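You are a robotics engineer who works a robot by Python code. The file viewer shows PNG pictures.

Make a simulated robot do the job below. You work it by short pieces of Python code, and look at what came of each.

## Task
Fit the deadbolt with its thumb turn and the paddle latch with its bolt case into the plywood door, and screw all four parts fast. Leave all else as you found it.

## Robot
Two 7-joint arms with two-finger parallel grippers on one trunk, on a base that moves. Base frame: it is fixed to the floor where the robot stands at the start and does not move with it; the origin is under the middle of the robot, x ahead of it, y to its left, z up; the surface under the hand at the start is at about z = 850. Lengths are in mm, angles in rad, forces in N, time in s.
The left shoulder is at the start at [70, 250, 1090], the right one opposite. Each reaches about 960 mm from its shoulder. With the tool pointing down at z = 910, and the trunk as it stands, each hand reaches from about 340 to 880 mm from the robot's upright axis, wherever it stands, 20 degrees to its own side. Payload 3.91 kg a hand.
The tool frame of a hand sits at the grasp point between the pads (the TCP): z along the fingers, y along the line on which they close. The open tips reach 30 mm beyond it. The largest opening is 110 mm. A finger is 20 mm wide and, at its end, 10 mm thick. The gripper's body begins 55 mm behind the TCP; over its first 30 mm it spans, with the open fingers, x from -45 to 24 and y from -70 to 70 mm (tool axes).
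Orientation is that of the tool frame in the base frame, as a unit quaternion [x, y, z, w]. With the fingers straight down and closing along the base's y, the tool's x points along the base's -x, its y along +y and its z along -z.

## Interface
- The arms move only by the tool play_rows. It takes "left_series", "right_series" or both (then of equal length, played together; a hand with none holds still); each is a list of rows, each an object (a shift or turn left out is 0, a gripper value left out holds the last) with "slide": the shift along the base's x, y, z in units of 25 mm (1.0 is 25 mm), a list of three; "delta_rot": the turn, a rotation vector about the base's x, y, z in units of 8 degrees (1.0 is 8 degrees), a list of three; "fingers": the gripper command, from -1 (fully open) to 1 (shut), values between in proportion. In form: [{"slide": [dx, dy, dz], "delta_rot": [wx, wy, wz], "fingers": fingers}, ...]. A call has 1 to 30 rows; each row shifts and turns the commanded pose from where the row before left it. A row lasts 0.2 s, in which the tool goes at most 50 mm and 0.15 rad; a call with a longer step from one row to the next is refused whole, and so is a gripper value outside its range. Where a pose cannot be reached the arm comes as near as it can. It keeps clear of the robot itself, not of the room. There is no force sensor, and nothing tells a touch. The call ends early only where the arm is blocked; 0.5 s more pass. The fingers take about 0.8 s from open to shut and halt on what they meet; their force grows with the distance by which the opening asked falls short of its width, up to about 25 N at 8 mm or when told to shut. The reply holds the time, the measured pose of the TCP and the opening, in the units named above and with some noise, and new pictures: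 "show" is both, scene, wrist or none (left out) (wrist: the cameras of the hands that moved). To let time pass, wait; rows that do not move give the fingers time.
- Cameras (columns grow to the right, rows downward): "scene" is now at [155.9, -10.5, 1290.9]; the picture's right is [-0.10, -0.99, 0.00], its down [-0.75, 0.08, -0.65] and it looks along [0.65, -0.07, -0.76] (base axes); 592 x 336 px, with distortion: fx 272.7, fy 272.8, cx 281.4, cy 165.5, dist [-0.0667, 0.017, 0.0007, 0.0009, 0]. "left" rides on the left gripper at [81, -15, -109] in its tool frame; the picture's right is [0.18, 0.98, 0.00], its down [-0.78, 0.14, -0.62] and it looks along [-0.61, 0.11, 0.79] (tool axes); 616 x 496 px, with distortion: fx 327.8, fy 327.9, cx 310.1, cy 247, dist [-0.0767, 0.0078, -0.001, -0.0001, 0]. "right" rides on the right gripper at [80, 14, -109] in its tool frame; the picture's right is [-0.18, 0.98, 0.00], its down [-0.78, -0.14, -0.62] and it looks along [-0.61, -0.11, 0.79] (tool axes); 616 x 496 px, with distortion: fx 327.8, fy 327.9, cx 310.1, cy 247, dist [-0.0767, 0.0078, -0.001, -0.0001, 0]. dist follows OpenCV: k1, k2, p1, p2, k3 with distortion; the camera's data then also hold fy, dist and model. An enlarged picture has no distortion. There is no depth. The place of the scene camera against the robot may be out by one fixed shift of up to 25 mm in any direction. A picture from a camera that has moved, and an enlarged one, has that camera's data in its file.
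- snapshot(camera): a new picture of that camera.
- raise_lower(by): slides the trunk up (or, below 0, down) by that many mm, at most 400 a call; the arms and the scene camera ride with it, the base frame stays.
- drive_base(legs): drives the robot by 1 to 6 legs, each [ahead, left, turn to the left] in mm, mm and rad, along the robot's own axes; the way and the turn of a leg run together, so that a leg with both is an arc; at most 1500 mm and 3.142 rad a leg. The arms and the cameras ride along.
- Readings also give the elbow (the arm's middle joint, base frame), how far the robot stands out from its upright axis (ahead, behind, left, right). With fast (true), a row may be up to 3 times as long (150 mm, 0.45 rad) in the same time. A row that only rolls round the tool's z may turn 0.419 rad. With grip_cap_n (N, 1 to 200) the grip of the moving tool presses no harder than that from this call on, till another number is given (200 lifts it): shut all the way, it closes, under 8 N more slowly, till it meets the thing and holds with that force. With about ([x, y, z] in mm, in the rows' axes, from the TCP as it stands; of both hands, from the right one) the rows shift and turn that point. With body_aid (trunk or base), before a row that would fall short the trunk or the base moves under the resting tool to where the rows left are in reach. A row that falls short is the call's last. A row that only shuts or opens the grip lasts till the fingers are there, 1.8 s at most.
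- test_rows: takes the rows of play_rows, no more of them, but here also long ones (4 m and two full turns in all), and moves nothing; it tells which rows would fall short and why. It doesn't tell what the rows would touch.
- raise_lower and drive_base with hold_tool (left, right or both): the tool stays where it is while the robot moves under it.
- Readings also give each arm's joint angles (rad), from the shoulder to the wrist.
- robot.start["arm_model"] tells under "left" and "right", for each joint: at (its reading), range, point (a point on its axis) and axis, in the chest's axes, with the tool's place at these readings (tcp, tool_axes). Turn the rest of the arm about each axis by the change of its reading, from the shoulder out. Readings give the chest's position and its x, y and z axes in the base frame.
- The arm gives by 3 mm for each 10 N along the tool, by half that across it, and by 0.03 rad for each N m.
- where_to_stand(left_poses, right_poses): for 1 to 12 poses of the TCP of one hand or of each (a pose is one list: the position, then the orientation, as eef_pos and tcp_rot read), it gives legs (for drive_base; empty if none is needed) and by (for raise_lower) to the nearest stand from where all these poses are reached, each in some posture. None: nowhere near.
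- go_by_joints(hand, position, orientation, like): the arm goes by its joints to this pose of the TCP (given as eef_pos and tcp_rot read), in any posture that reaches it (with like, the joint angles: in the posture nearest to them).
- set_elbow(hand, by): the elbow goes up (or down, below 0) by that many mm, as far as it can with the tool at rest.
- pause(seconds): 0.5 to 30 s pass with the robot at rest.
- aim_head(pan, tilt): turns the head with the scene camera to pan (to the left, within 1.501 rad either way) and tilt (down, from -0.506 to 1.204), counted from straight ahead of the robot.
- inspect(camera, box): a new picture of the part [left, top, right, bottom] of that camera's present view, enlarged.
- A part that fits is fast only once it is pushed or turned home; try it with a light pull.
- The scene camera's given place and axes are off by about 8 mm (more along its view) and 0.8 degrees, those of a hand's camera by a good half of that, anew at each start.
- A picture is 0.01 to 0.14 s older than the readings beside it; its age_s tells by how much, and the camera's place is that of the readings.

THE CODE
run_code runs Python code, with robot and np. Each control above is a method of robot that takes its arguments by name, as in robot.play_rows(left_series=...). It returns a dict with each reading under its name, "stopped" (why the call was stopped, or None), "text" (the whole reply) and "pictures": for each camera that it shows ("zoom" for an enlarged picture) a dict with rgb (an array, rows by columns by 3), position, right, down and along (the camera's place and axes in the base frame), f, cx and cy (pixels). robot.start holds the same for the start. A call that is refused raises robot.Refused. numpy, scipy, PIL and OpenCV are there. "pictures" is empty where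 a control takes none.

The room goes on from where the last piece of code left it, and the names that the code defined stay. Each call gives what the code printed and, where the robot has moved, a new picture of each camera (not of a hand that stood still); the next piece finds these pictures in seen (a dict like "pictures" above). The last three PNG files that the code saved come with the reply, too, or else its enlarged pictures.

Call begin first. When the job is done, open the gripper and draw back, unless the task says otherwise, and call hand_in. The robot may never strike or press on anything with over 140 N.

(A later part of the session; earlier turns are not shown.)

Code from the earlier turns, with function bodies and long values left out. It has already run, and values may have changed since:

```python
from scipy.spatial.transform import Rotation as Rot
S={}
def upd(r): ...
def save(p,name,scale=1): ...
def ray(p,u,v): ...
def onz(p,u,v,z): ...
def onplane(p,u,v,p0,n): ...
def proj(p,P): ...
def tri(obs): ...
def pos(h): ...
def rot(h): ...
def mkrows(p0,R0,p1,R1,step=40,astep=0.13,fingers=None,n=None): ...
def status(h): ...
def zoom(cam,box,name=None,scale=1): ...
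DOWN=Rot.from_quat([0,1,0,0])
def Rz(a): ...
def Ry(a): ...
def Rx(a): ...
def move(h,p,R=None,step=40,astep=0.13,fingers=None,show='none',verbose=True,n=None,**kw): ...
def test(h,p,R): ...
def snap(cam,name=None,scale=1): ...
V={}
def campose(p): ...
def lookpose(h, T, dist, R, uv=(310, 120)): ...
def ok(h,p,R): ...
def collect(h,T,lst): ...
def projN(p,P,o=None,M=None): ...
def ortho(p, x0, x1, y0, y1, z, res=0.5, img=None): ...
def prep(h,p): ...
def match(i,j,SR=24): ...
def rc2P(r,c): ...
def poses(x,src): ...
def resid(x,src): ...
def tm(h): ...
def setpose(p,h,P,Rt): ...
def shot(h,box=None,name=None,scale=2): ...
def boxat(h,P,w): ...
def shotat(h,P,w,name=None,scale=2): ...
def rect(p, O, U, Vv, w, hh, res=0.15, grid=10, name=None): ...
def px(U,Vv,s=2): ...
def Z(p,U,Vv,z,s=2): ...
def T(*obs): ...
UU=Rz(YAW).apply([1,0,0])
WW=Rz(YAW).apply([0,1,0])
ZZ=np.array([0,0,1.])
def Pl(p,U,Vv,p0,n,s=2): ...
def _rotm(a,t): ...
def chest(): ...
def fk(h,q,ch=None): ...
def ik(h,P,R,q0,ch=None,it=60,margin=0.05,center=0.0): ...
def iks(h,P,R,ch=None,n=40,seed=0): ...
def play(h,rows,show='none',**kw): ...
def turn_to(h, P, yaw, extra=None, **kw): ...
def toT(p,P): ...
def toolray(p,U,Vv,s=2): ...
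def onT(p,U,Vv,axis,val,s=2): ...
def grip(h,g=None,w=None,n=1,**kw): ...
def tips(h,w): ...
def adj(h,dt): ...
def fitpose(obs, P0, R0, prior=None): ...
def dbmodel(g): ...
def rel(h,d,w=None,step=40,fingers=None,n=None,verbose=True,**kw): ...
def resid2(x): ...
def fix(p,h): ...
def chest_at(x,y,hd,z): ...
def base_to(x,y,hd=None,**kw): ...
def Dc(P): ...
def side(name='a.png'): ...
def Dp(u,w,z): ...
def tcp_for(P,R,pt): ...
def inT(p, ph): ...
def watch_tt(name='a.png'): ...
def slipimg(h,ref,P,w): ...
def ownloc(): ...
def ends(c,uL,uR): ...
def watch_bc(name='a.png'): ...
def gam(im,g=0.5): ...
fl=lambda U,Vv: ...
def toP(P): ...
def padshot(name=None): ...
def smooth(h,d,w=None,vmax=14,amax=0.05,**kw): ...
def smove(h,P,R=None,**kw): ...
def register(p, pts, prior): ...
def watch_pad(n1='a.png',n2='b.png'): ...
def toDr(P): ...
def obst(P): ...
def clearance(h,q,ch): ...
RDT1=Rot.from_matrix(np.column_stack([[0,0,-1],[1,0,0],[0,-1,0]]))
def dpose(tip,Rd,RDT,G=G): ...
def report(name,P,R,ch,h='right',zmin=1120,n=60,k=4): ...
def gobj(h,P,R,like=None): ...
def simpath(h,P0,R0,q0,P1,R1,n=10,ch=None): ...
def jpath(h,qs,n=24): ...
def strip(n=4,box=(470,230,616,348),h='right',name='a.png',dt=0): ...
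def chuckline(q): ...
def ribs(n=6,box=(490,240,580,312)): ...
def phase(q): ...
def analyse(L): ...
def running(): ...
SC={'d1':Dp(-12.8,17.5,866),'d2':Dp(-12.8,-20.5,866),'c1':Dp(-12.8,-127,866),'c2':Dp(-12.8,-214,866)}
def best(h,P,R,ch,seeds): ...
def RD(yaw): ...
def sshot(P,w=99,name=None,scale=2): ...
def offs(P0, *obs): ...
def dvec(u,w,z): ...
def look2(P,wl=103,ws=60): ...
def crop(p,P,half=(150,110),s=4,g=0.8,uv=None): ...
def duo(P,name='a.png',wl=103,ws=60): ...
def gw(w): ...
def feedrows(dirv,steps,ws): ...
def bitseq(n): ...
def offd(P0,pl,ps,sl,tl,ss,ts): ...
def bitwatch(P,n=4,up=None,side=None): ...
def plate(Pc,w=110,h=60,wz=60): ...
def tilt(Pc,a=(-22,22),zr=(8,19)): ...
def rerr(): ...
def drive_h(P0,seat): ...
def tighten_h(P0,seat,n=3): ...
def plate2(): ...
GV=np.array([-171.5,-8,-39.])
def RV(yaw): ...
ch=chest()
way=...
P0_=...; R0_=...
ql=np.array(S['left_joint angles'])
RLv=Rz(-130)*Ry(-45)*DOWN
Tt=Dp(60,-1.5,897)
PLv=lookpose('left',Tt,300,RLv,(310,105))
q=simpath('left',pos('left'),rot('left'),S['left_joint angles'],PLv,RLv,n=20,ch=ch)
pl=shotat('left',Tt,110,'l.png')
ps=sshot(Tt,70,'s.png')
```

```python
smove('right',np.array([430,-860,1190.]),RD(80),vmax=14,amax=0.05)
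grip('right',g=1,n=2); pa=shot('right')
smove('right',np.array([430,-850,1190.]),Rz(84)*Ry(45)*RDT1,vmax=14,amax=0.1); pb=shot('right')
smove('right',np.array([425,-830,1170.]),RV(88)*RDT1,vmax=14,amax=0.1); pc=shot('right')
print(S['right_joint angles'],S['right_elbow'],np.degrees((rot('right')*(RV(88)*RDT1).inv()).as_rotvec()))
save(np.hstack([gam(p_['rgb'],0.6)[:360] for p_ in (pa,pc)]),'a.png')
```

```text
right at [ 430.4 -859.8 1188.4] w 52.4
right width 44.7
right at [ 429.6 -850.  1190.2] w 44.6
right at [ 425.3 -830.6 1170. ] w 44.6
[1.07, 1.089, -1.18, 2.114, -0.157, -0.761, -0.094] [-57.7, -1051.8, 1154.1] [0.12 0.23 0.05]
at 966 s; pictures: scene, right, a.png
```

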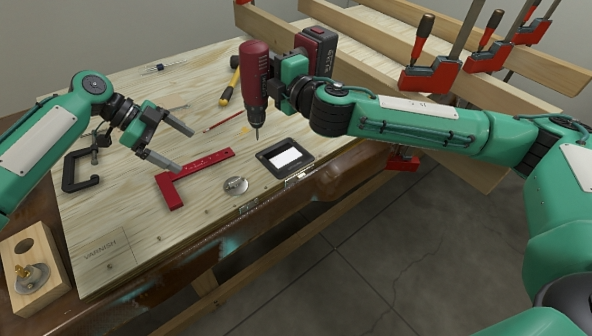

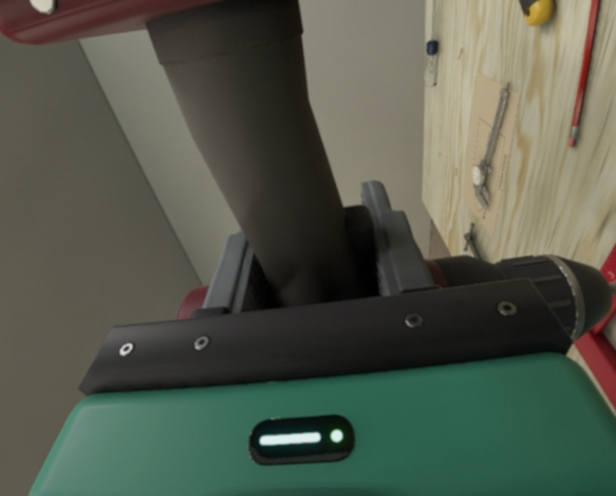

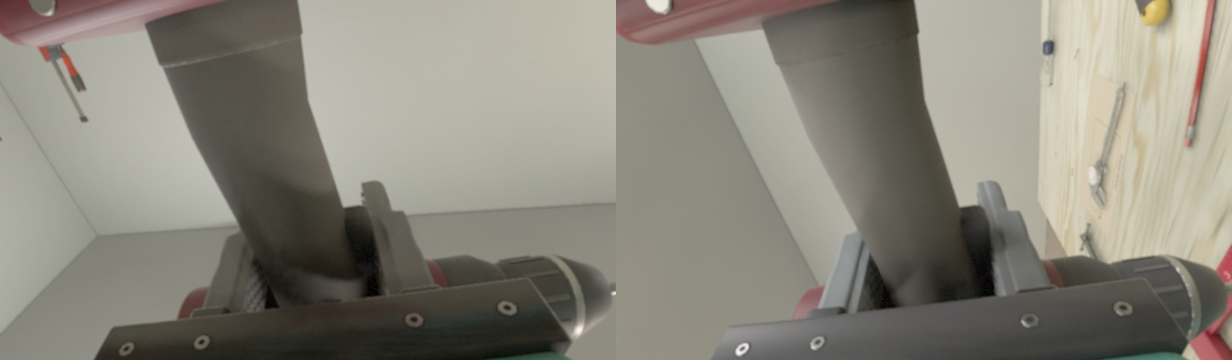

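```python
Pv,Rd=dpose(SC['t1']+ZZ*32,RV(88),RDT1,GV)
smove('right',Pv+[0,-10,25],Rd,vmax=22); smove('right',Pv,Rd,vmax=12)
pl=shotat('left',SC['t1']+ZZ*35,150,'l.png'); ps=sshot(SC['t1']+ZZ*35,110,'s.png')
```

```text
right at [ 420.4 -731.3 1126.7] w 44.6
right at [ 423.8 -722.9 1103.4] w 44.6
at 973 s; pictures: scene, right, l.png, s.png
```

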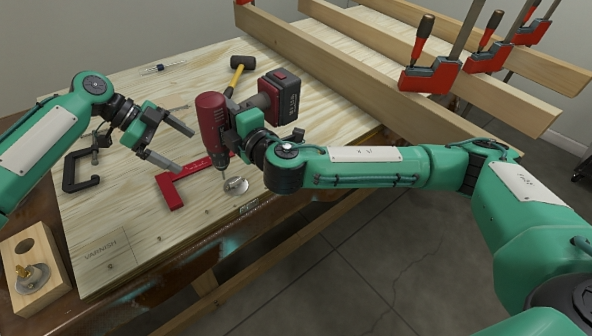

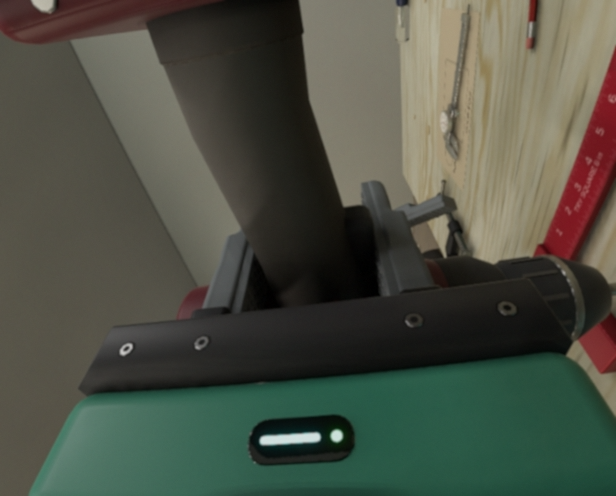

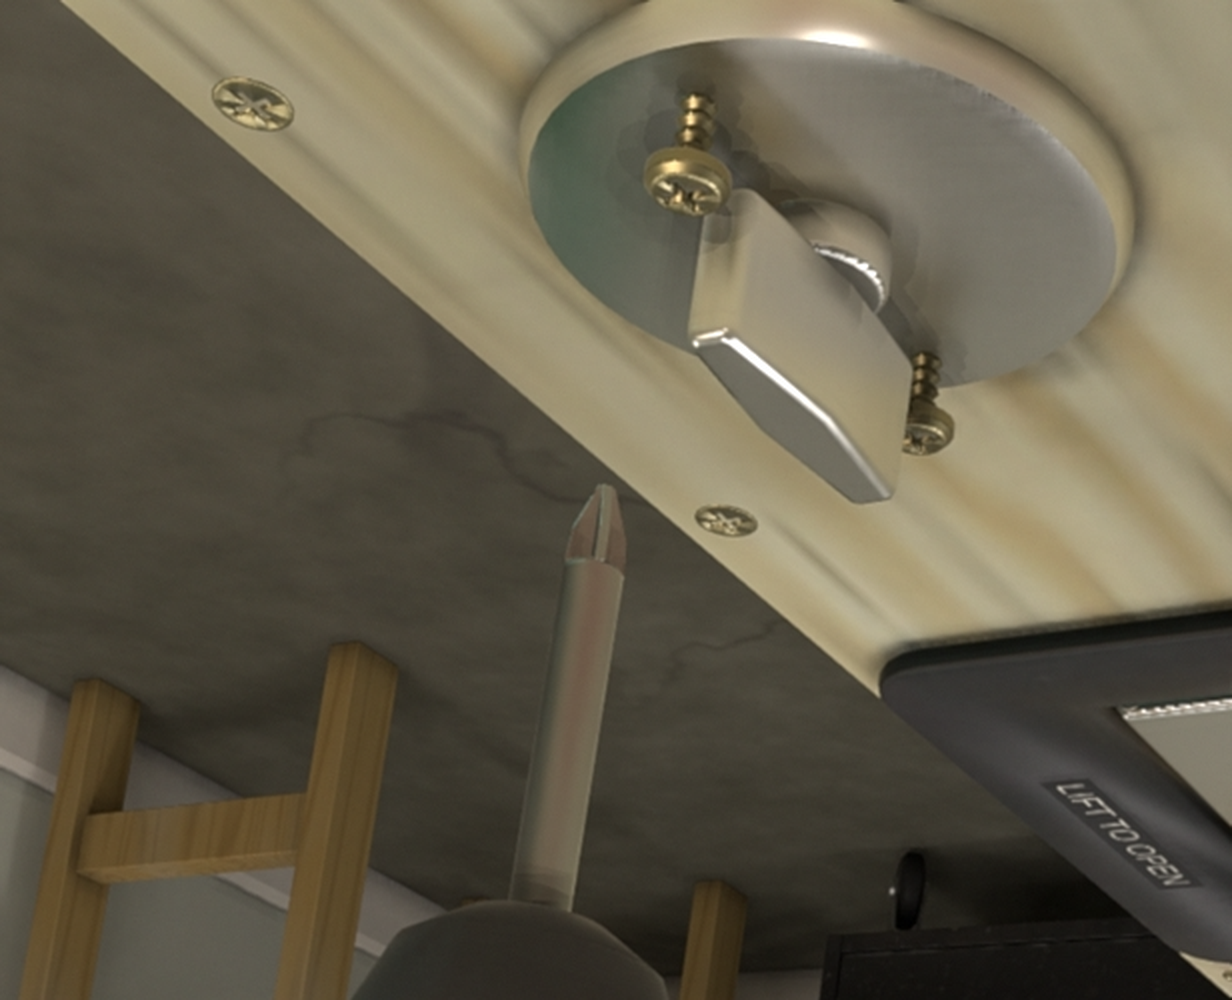

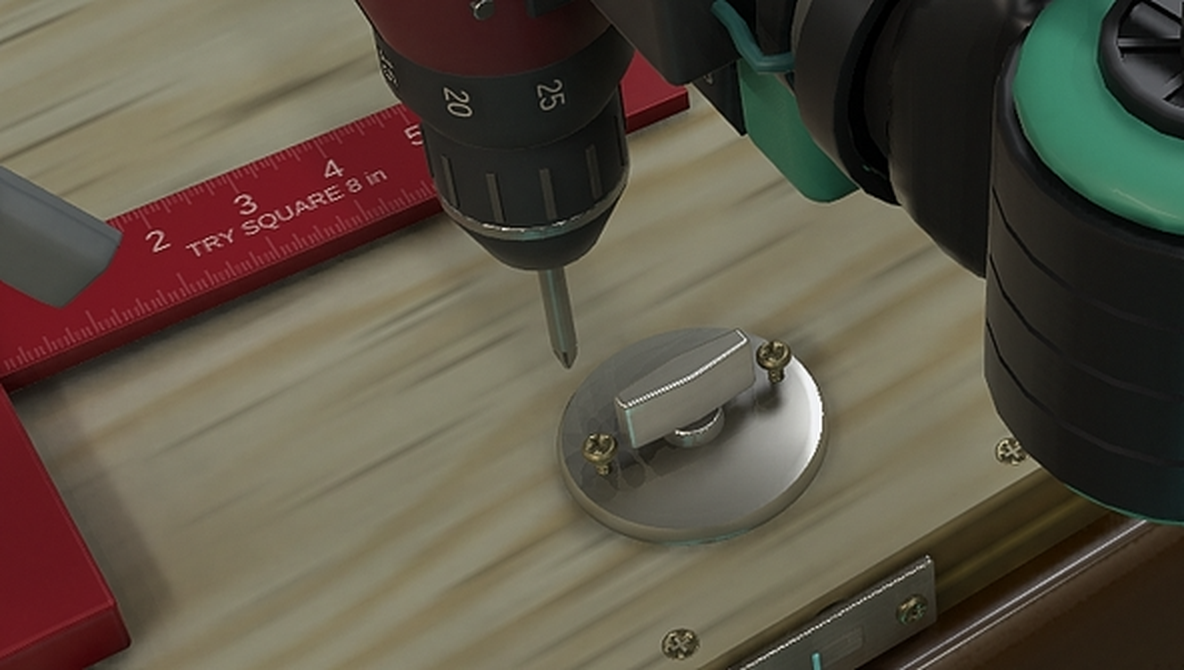

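```python
P0=SC['t1']
t,e=offs(P0,(pl,(686,194),(604,486)),(ps,(598,445),(568,368))); print(t,e)
def axisdir(tipP,*obs):
    # direction of the bit (towards the tip) from two image points on it in each picture
    ns=[]
    for p,a,b in obs:
        ra=Pl(p,*a,tipP,p['along'])-p['position']; rb=Pl(p,*b,tipP,p['along'])-p['position']; ns.append(np.cross(ra,rb))
    d=np.cross(*ns); d/=np.linalg.norm(d); return d if d[2]<0 else -d
d=axisdir(P0,(pl,(604,486),(542,905)),(ps,(568,368),(551,268))); print(np.degrees(d))
print('screw axis',np.degrees(axisdir(P0,(pl,(686,194),(699,97)),(ps,(598,445),(603,470)))))
Rc=Rot.from_rotvec(np.cross(d,-ZZ)*0.7); print(np.degrees(Rc.as_rotvec()))
tipv=rot('right').apply(RDT1.inv().apply(-GV)); shift=Rc.apply(tipv)-tipv
smooth('right',dvec(-t[0],-t[1],-t[2]+14)-shift,Rc,vmax=5,amax=0.02); Rd=Rc*Rd
pl,ps,im=duo(P0+ZZ*5)
```

```text
[-1.49  3.97 32.74] 0.4981326557611965
[  1.39   1.75 -57.25]
screw axis [ -0.1    1.01 -57.29]
[-1.23  0.97  0.  ]
right at [ 426.7 -723.9 1084.9] w 44.6
at 978 s; pictures: scene, right, a.png
```

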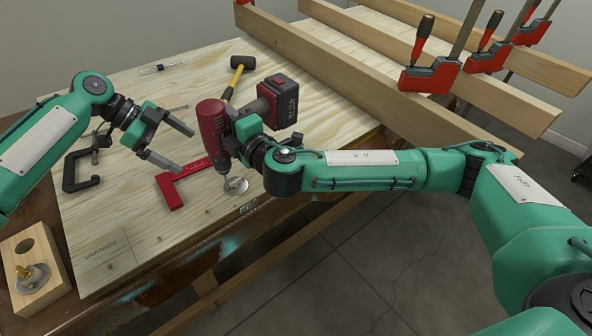

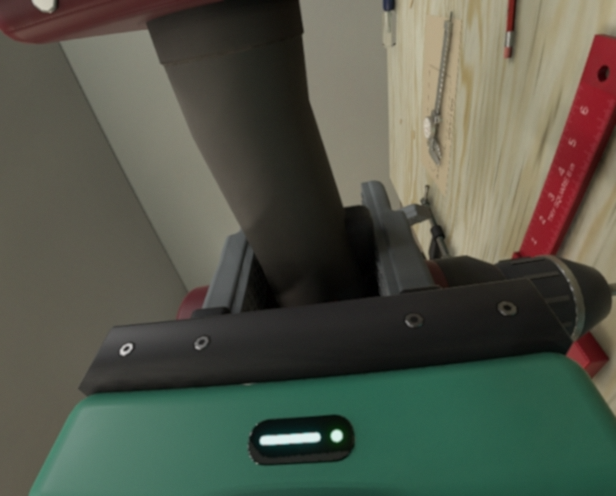

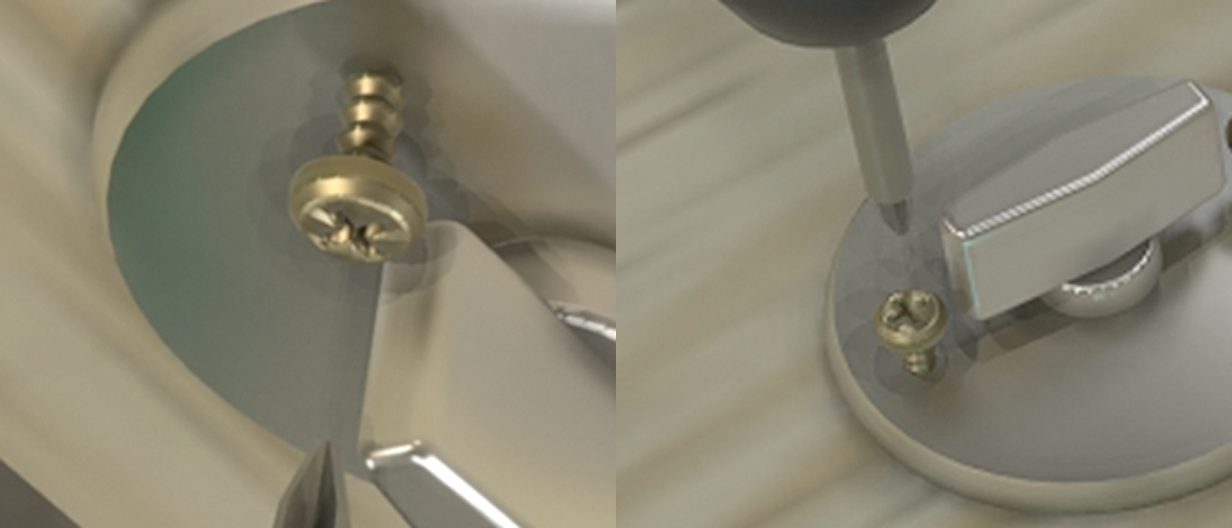

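```python
t=offd(P0,pl,ps,(355,230),(325,442),(909,314),(903,233))
smooth('right',dvec(-t[0],-t[1],-t[2]+3.5),vmax=4)
pl,ps,im=duo(P0)
```

```text
offset [-0.4  -0.87 13.97] res 2.58
right at [ 426.8 -722.1 1076.7] w 44.6
at 981 s; pictures: scene, right, a.png
```

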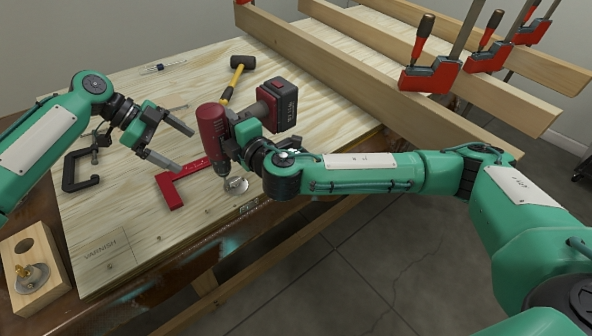

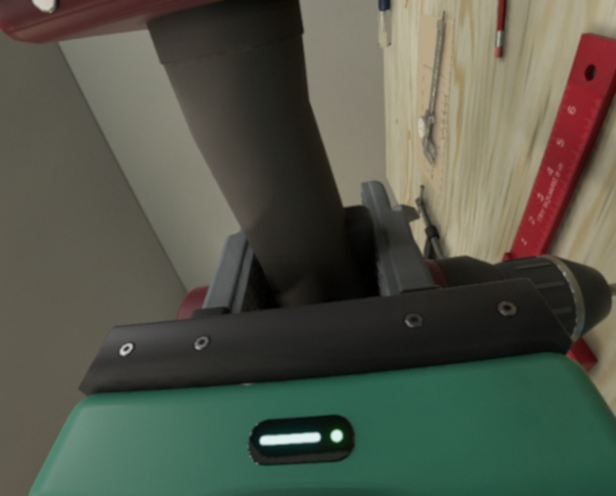

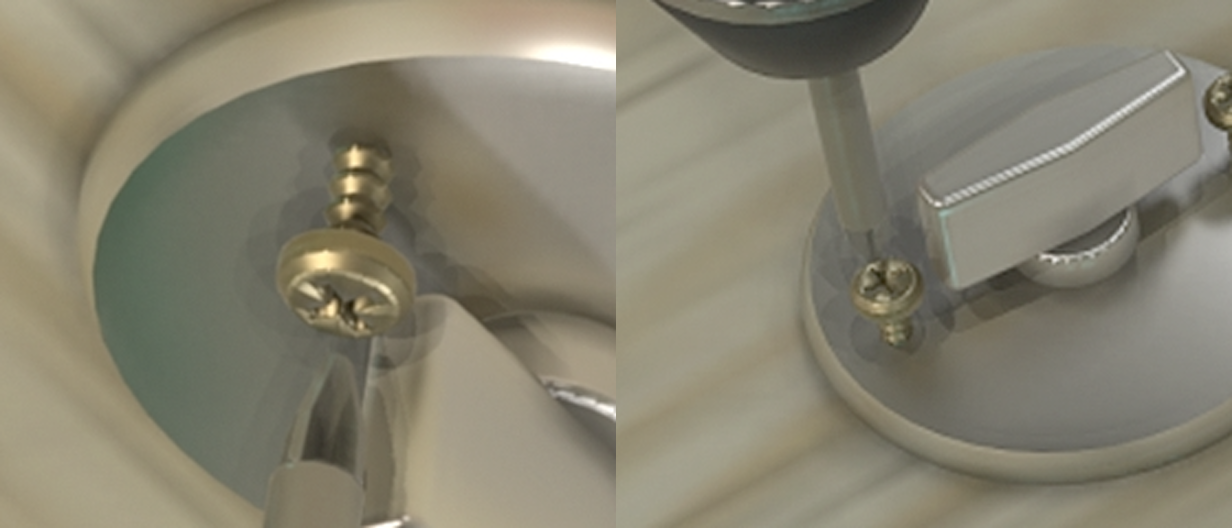

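```python
def offline(P0,*obs,k=2.2):
    A=[];b=[]
    for p,s,a1,a2 in obs:
        s,a1,a2=[np.array(x,float)/k for x in (s,a1,a2)]
        t=(a2-a1)/np.linalg.norm(a2-a1); n=np.array([-t[1],t[0]])
        J=[(projN(p,P0+e)-projN(p,P0))@n for e in (UU,WW)]; A.append(J); b.append((a1-s)@n)
    x=np.linalg.solve(A,b); print('line offset',x.round(2)); return x
x=offline(P0,(pl,(343,304),(340,358),(316,480)),(ps,(885,283),(833,80),(865,230)))
smooth('right',dvec(-x[0],-x[1],-1.8),vmax=2)
pl,ps,im=duo(P0)
```

```text
line offset [1.14 0.64]
right at [ 425.3 -722.  1073. ] w 44.6
at 985 s; pictures: scene, a.png
```

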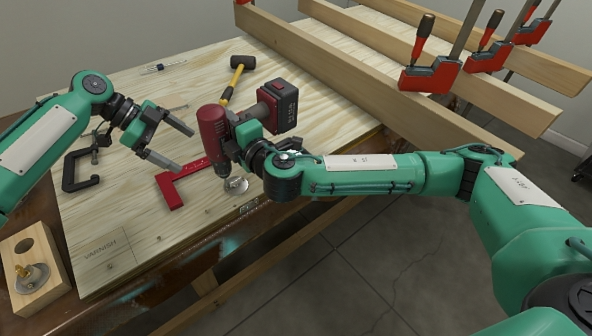

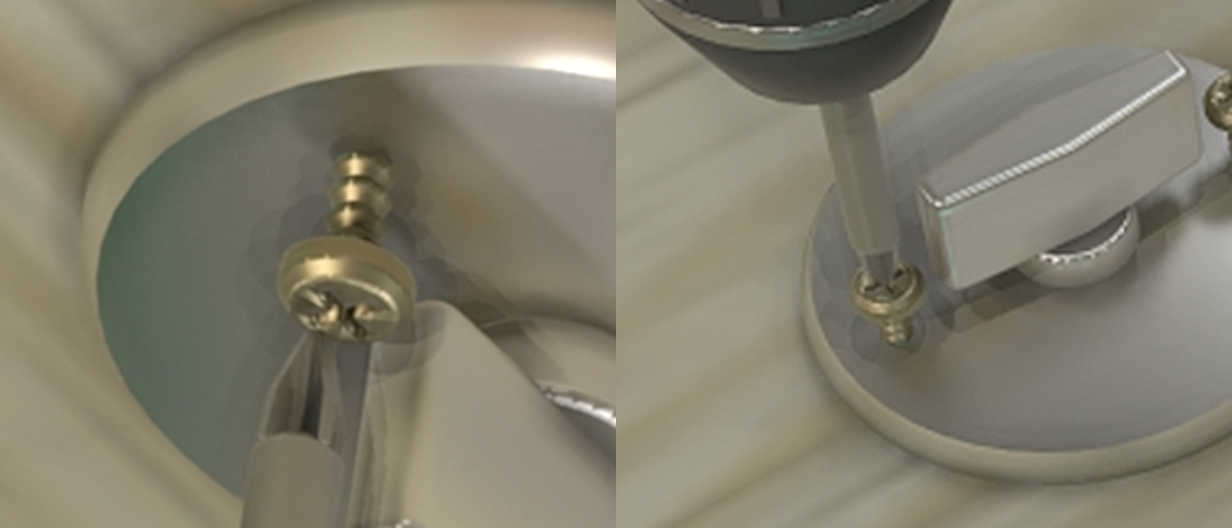

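```python
x=offline(P0,(pl,(344,310),(322,333),(295,480)),(ps,(885,283),(847,105),(876,250)))
smooth('right',dvec(-x[0]*0.8,-x[1]*0.8,0),vmax=2)
pl,ps,im=duo(P0)
```

```text
line offset [-0.88  0.65]
right at [ 425.8 -722.3 1072.6] w 44.6
at 988 s; pictures: scene, a.png
```

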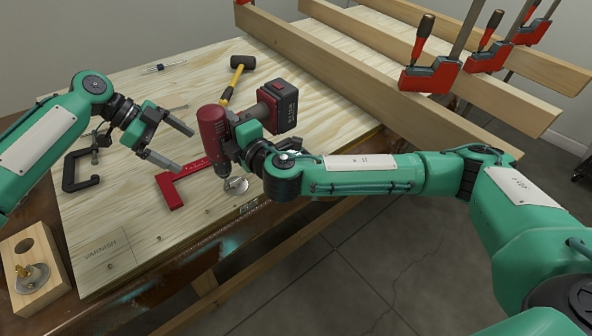

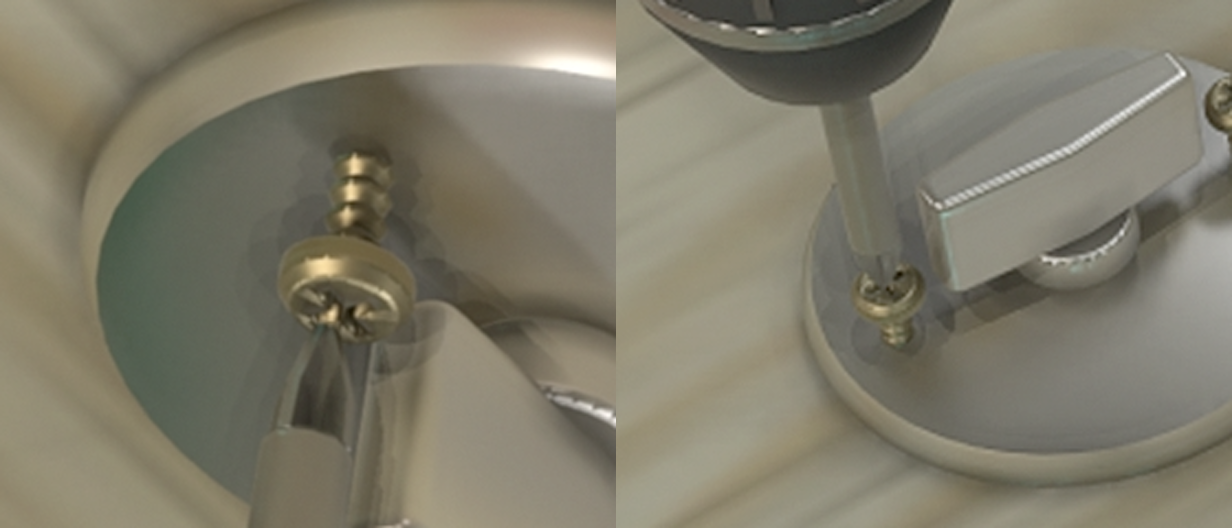

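```python
r=play('right',[{'slide':list(dvec(0.5,-0.4,-1.0)/25)}]+[{'slide':list(dvec(0,0,-s)/25)} for s in (2,2.5,2.5)]); print(pos('right'),rerr(),S['right_width'])
pl,ps,im=duo(P0)
```

```text
[ 426.7 -723.7 1064.6] [ 0.44 -0.16 -0.29] 44.6
at 992 s; pictures: scene, right, a.png
```

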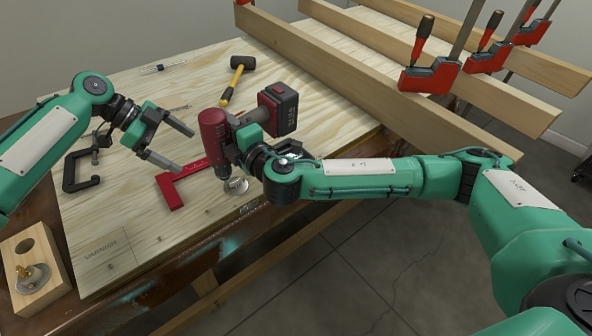

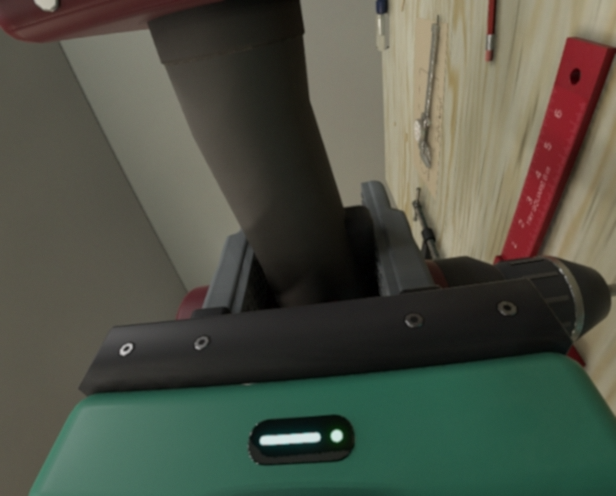

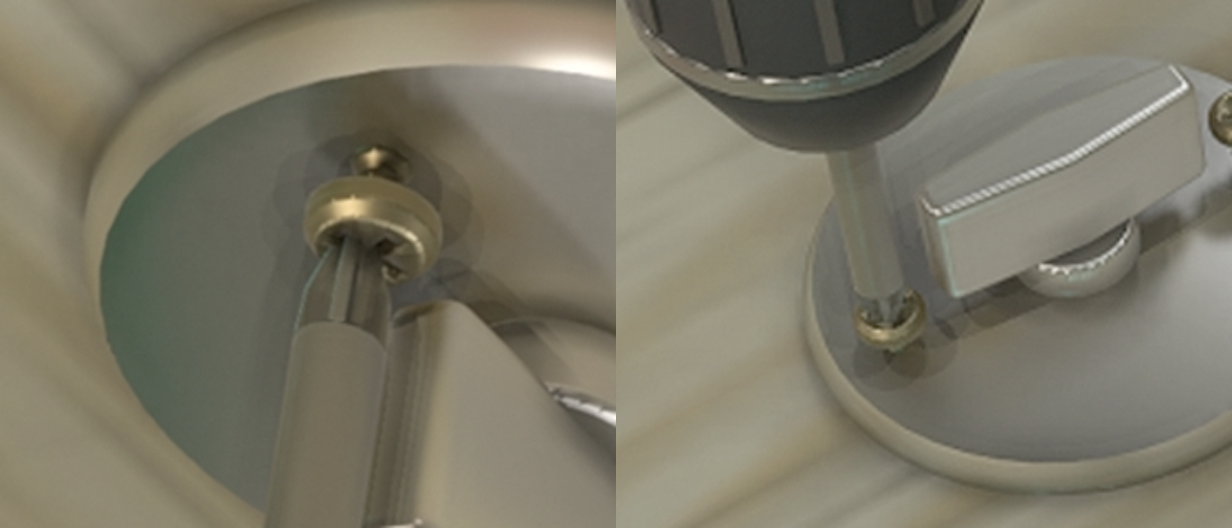

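```python
r=play('right',[{'slide':list(dvec(0,0,-s)/25)} for s in (1.9,1.9)]); print(pos('right'),rerr(),S['right_width'])
pl,ps,im1=duo(P0,None)
r=play('right',[{'slide':list(dvec(0,0,s)/25)} for s in (3,4)]); print(pos('right'),rerr(),S['right_width'])
pl,ps,im2=duo(P0,None); save(np.vstack([im1,im2]),'a.png')
```

```text
[ 426.6 -723.3 1062.7] [-0.08 -0.32  0.11] 44.6
[ 426.  -723.1 1066.8] [ 0.21 -0.04 -0.18] 44.6
at 997 s; pictures: scene, a.png
```

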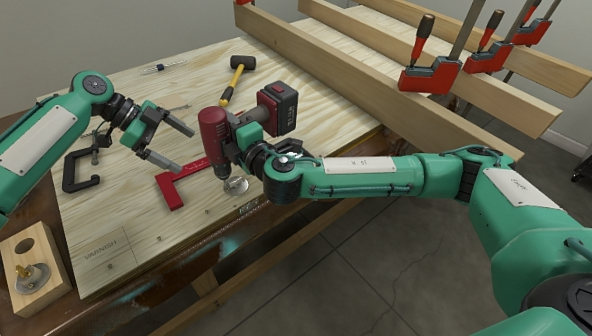

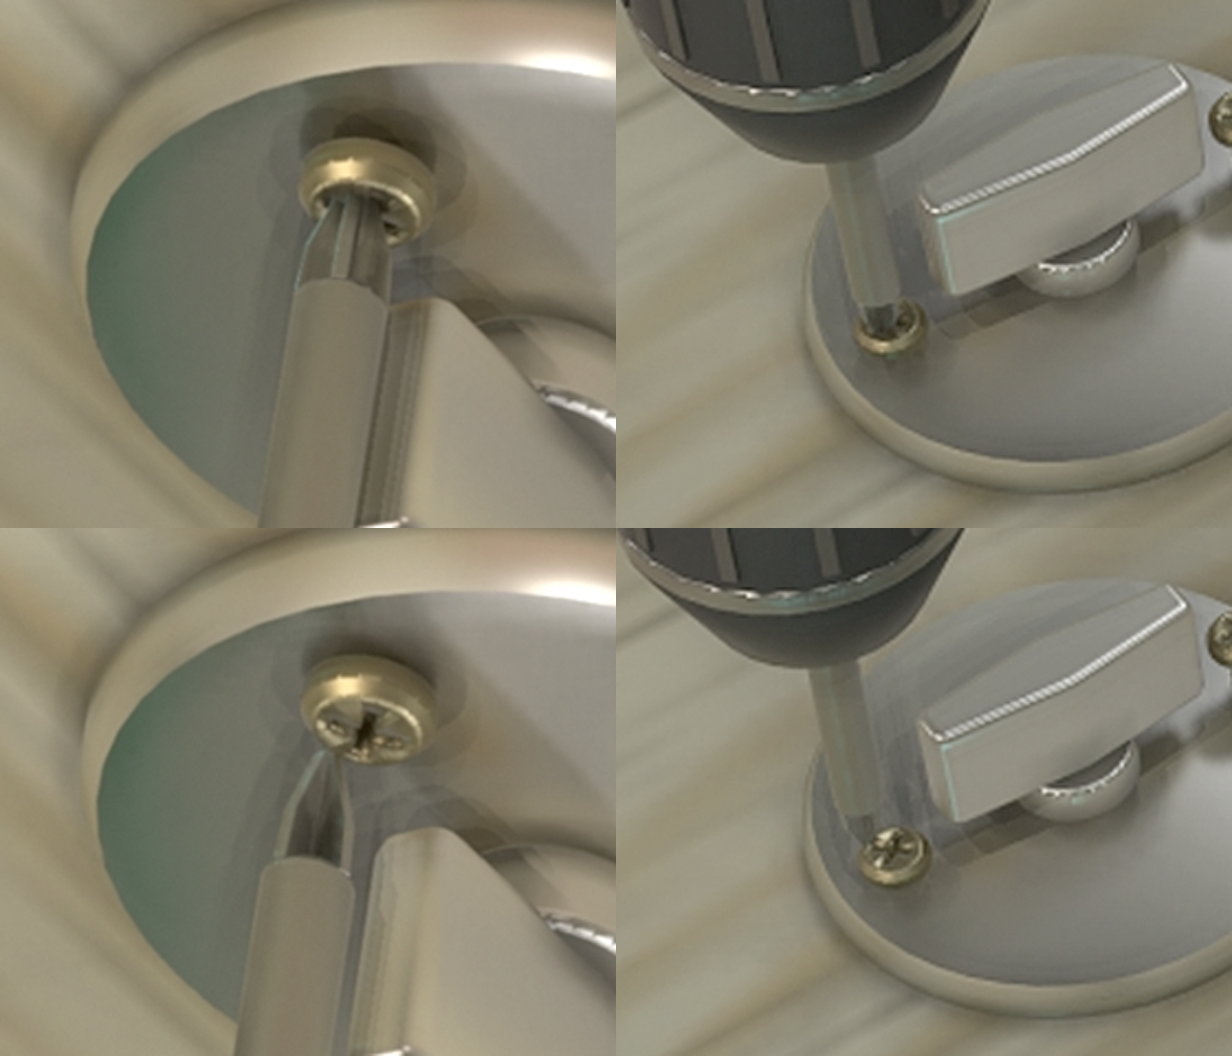

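```python
P0=SC['t1']+dvec(1,-0.5,-7)
x=offline(P0,(pl,(367,207),(328,224),(302,352)),(ps,(893,322),(835,142),(860,290)))
smooth('right',dvec(-x[0],-x[1],0.8),vmax=2)
pl,ps,im=duo(P0+ZZ*3)
```

```text
line offset [0.11 3.51]
right at [ 425.4 -726.5 1068.4] w 44.6
at 1001 s; pictures: scene, right, a.png
```

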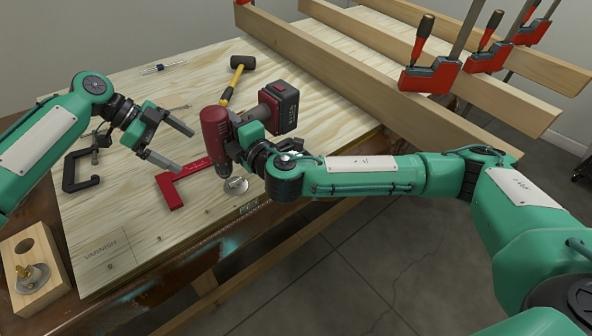

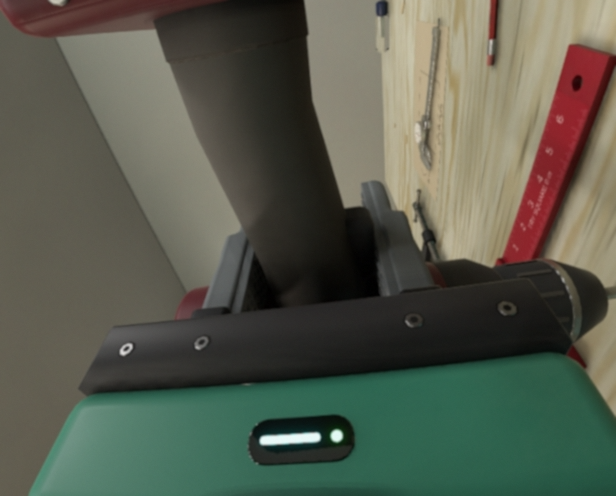

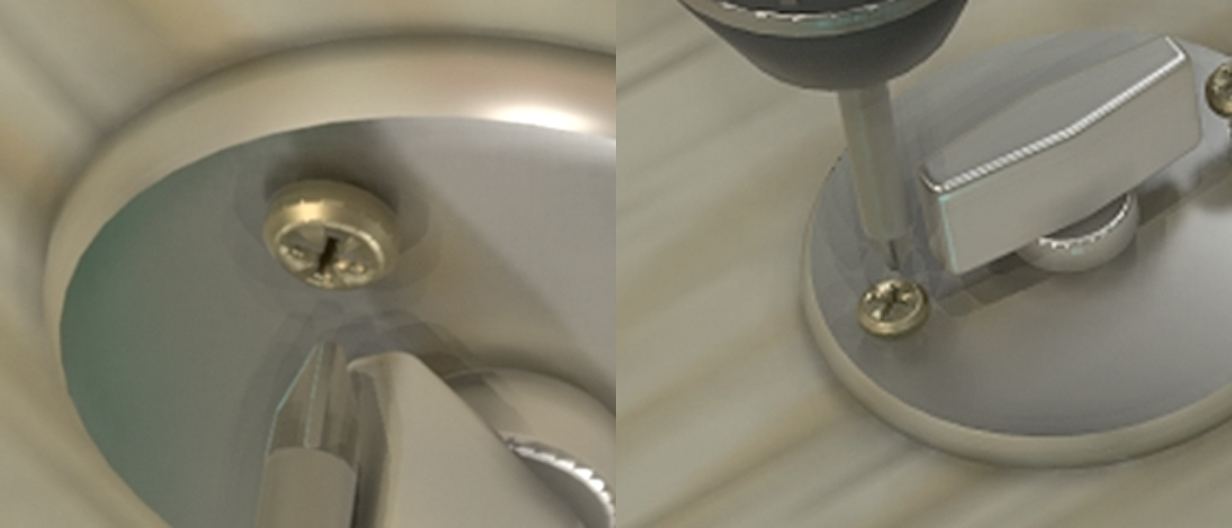

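```python
x=offline(P0,(pl,(329,257),(331,340),(310,490)),(ps,(893,301),(863,90),(886,240)))
smooth('right',dvec(-x[0],-x[1],-4.0),vmax=2.5)
pl,ps,im=duo(P0+ZZ*3)
```

```text
line offset [ 0.62 -0.58]
right at [ 425.2 -726.3 1063.5] w 44.6
at 1004 s; pictures: scene, right, a.png
```

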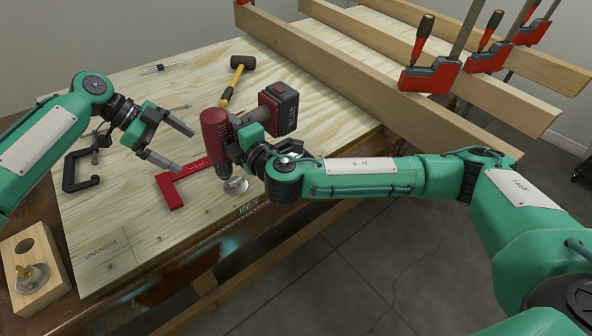

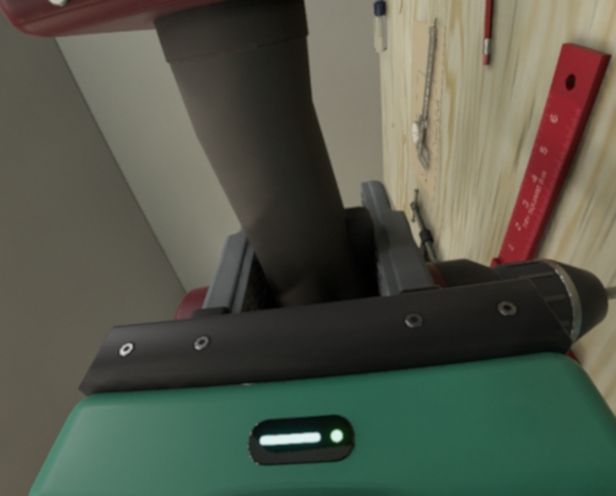

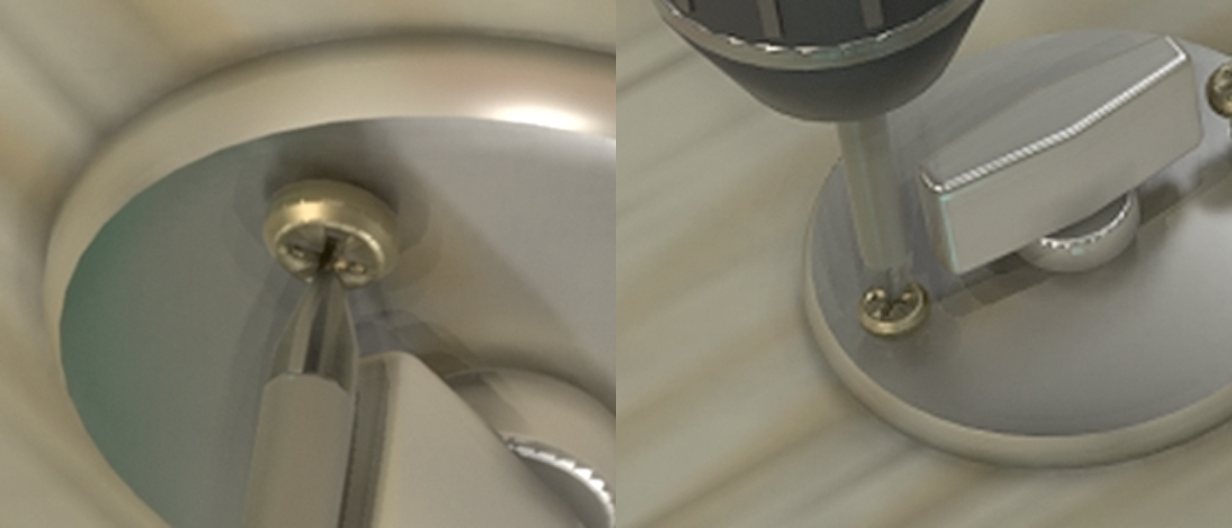

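```python
r=play('right',[{'slide':list(dvec(0,0,-s)/25)} for s in (2.6,2.6,1.8)]); print(pos('right'),rerr(),S['right_width'])
pl,ps,im1=duo(P0+ZZ*3,None)
r=play('right',[{'slide':list(dvec(0,0,s)/25)} for s in (4,5)]); print(pos('right'),rerr(),S['right_width'])
pl,ps,im2=duo(P0+ZZ*3,None); save(np.vstack([im1,im2]),'a.png')
```

```text
[ 426.9 -726.8 1059.9] [-0.32 -0.88  0.46] 45.1
[ 425.5 -725.8 1066.2] [ 0.1   0.08 -0.18] 44.9
at 1009 s; pictures: scene, a.png
```

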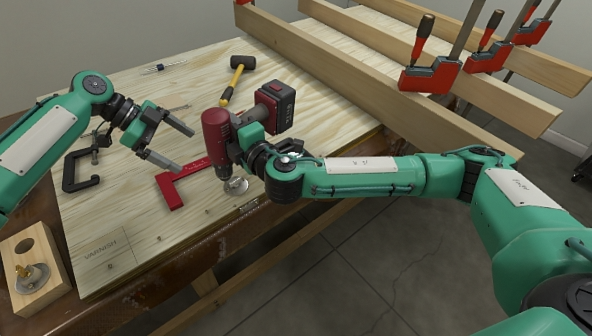

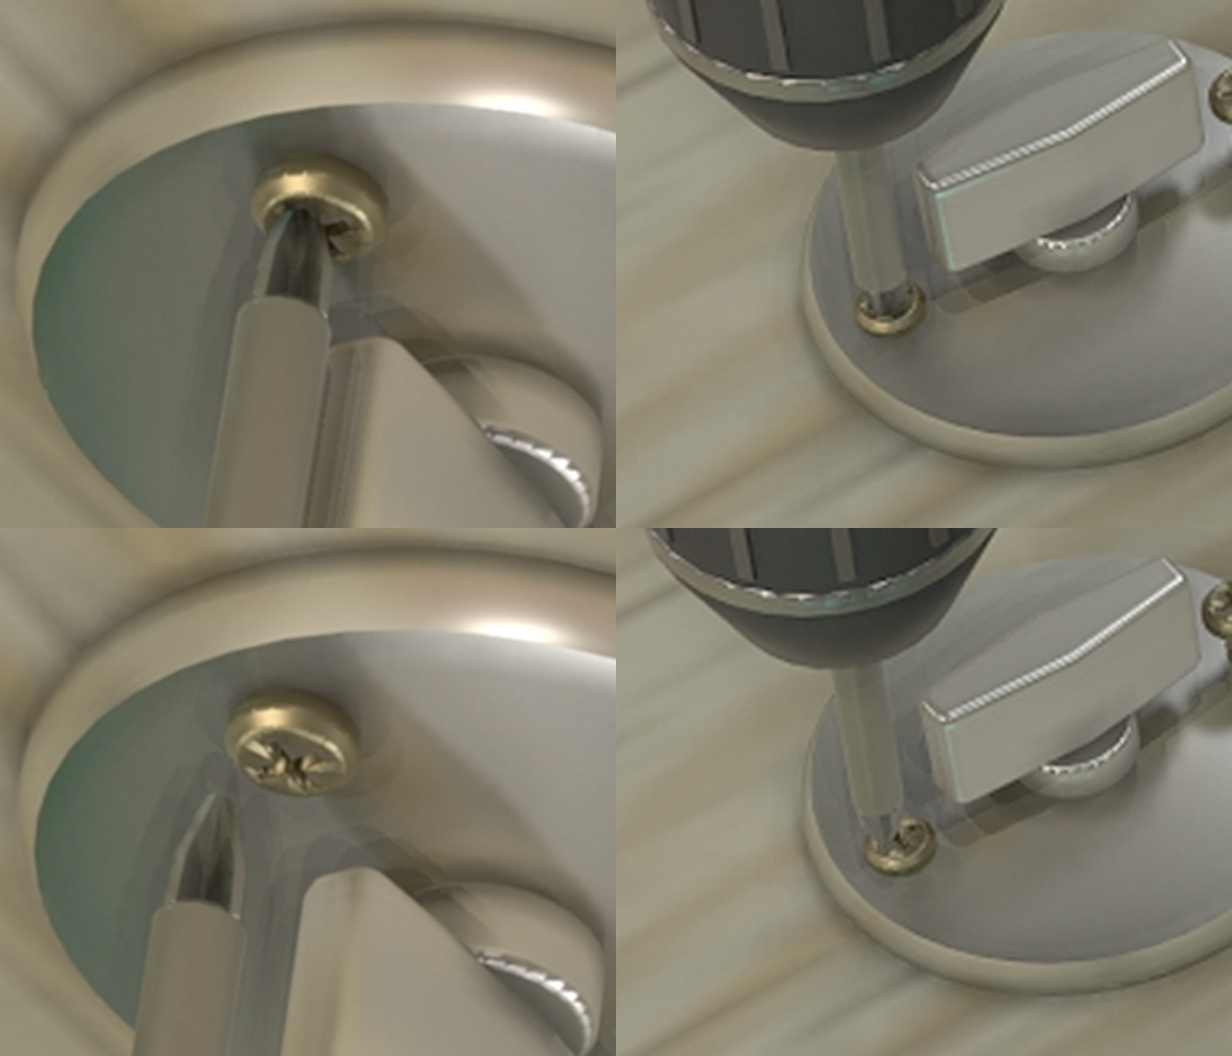

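```python
smooth('right',dvec(0,1.5,28),vmax=10)
smooth('right',dvec(1.5,-52.5,0),vmax=14)
P0=SC['t2']
pl=shotat('left',P0+ZZ*25,130,'l.png'); ps=sshot(P0+ZZ*25,90); save(gam(ps['rgb'],0.8),'s.png',2)
```

```text
right at [ 425.2 -725.9 1094.6] w 44.9
right at [ 425.4 -777.  1093.7] w 44.9
at 1016 s; pictures: scene, right, l.png, s.png
```

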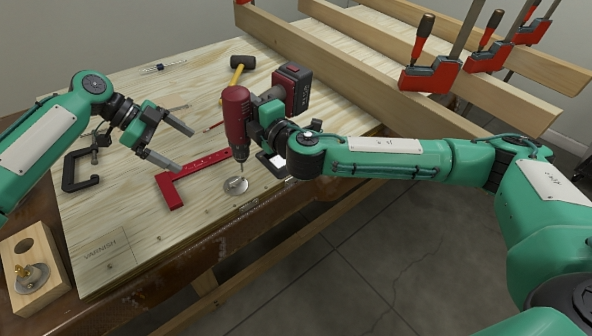

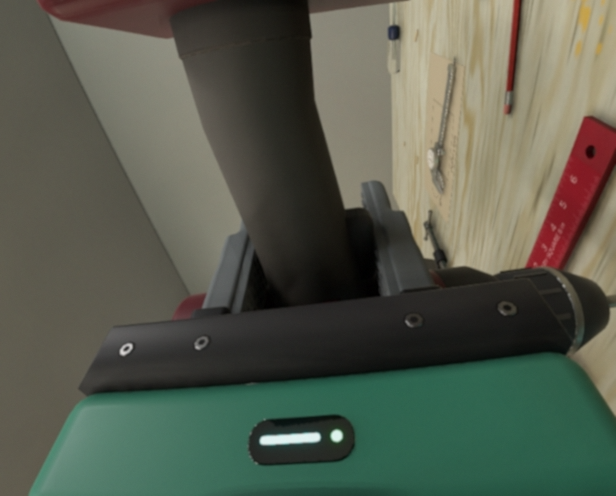

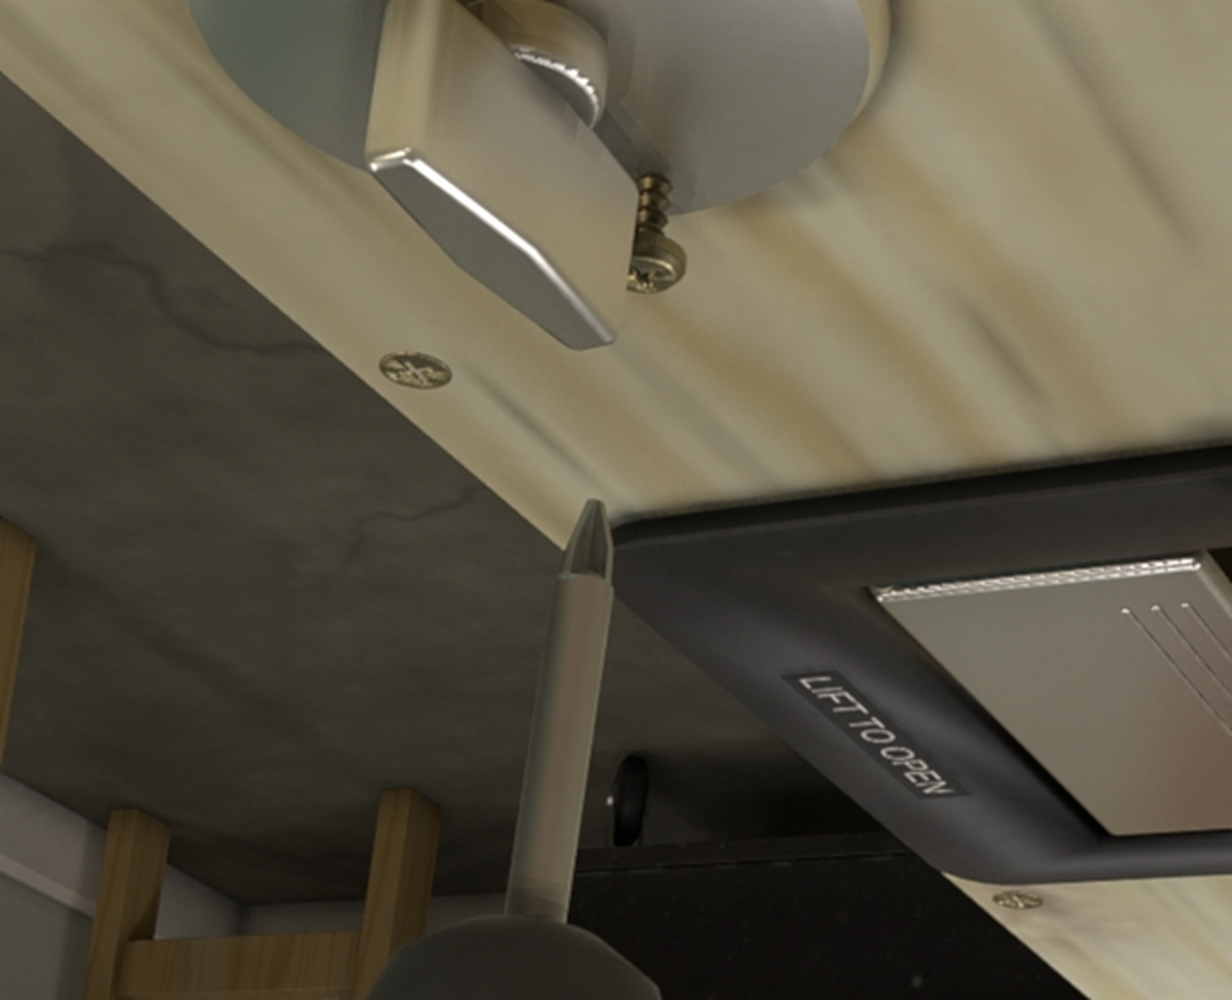

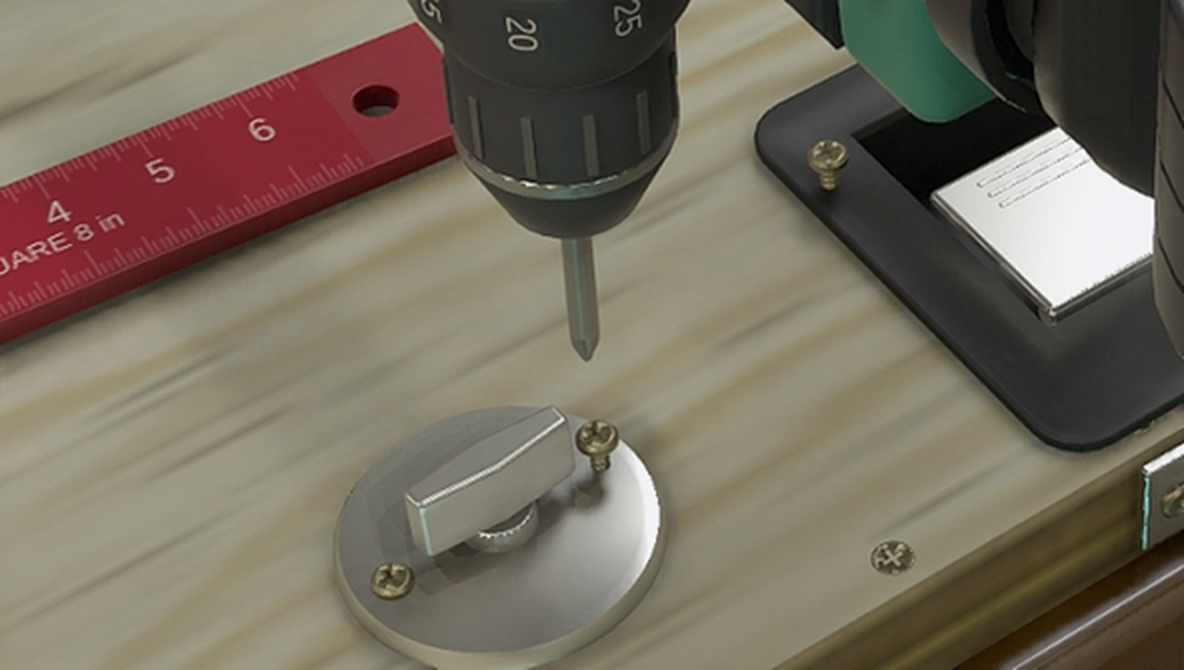

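```python
t,e=offs(P0,(pl,(647,276),(595,500)),(ps,(597,433),(586,360))); print(t,e)
d=axisdir(P0,(pl,(595,500),(537,915)),(ps,(586,360),(577,238))); print(np.degrees(d))
p=shot('right',None,'r.png',2)
u=snap('scene'); z=zoom('scene',[195,50,335,200],'z.png',2)
```

```text
[-1.74  1.13 23.9 ] 1.1543841121899447
[  1.97   2.31 -57.22]
at 1018 s; pictures: r.png, z.png
```

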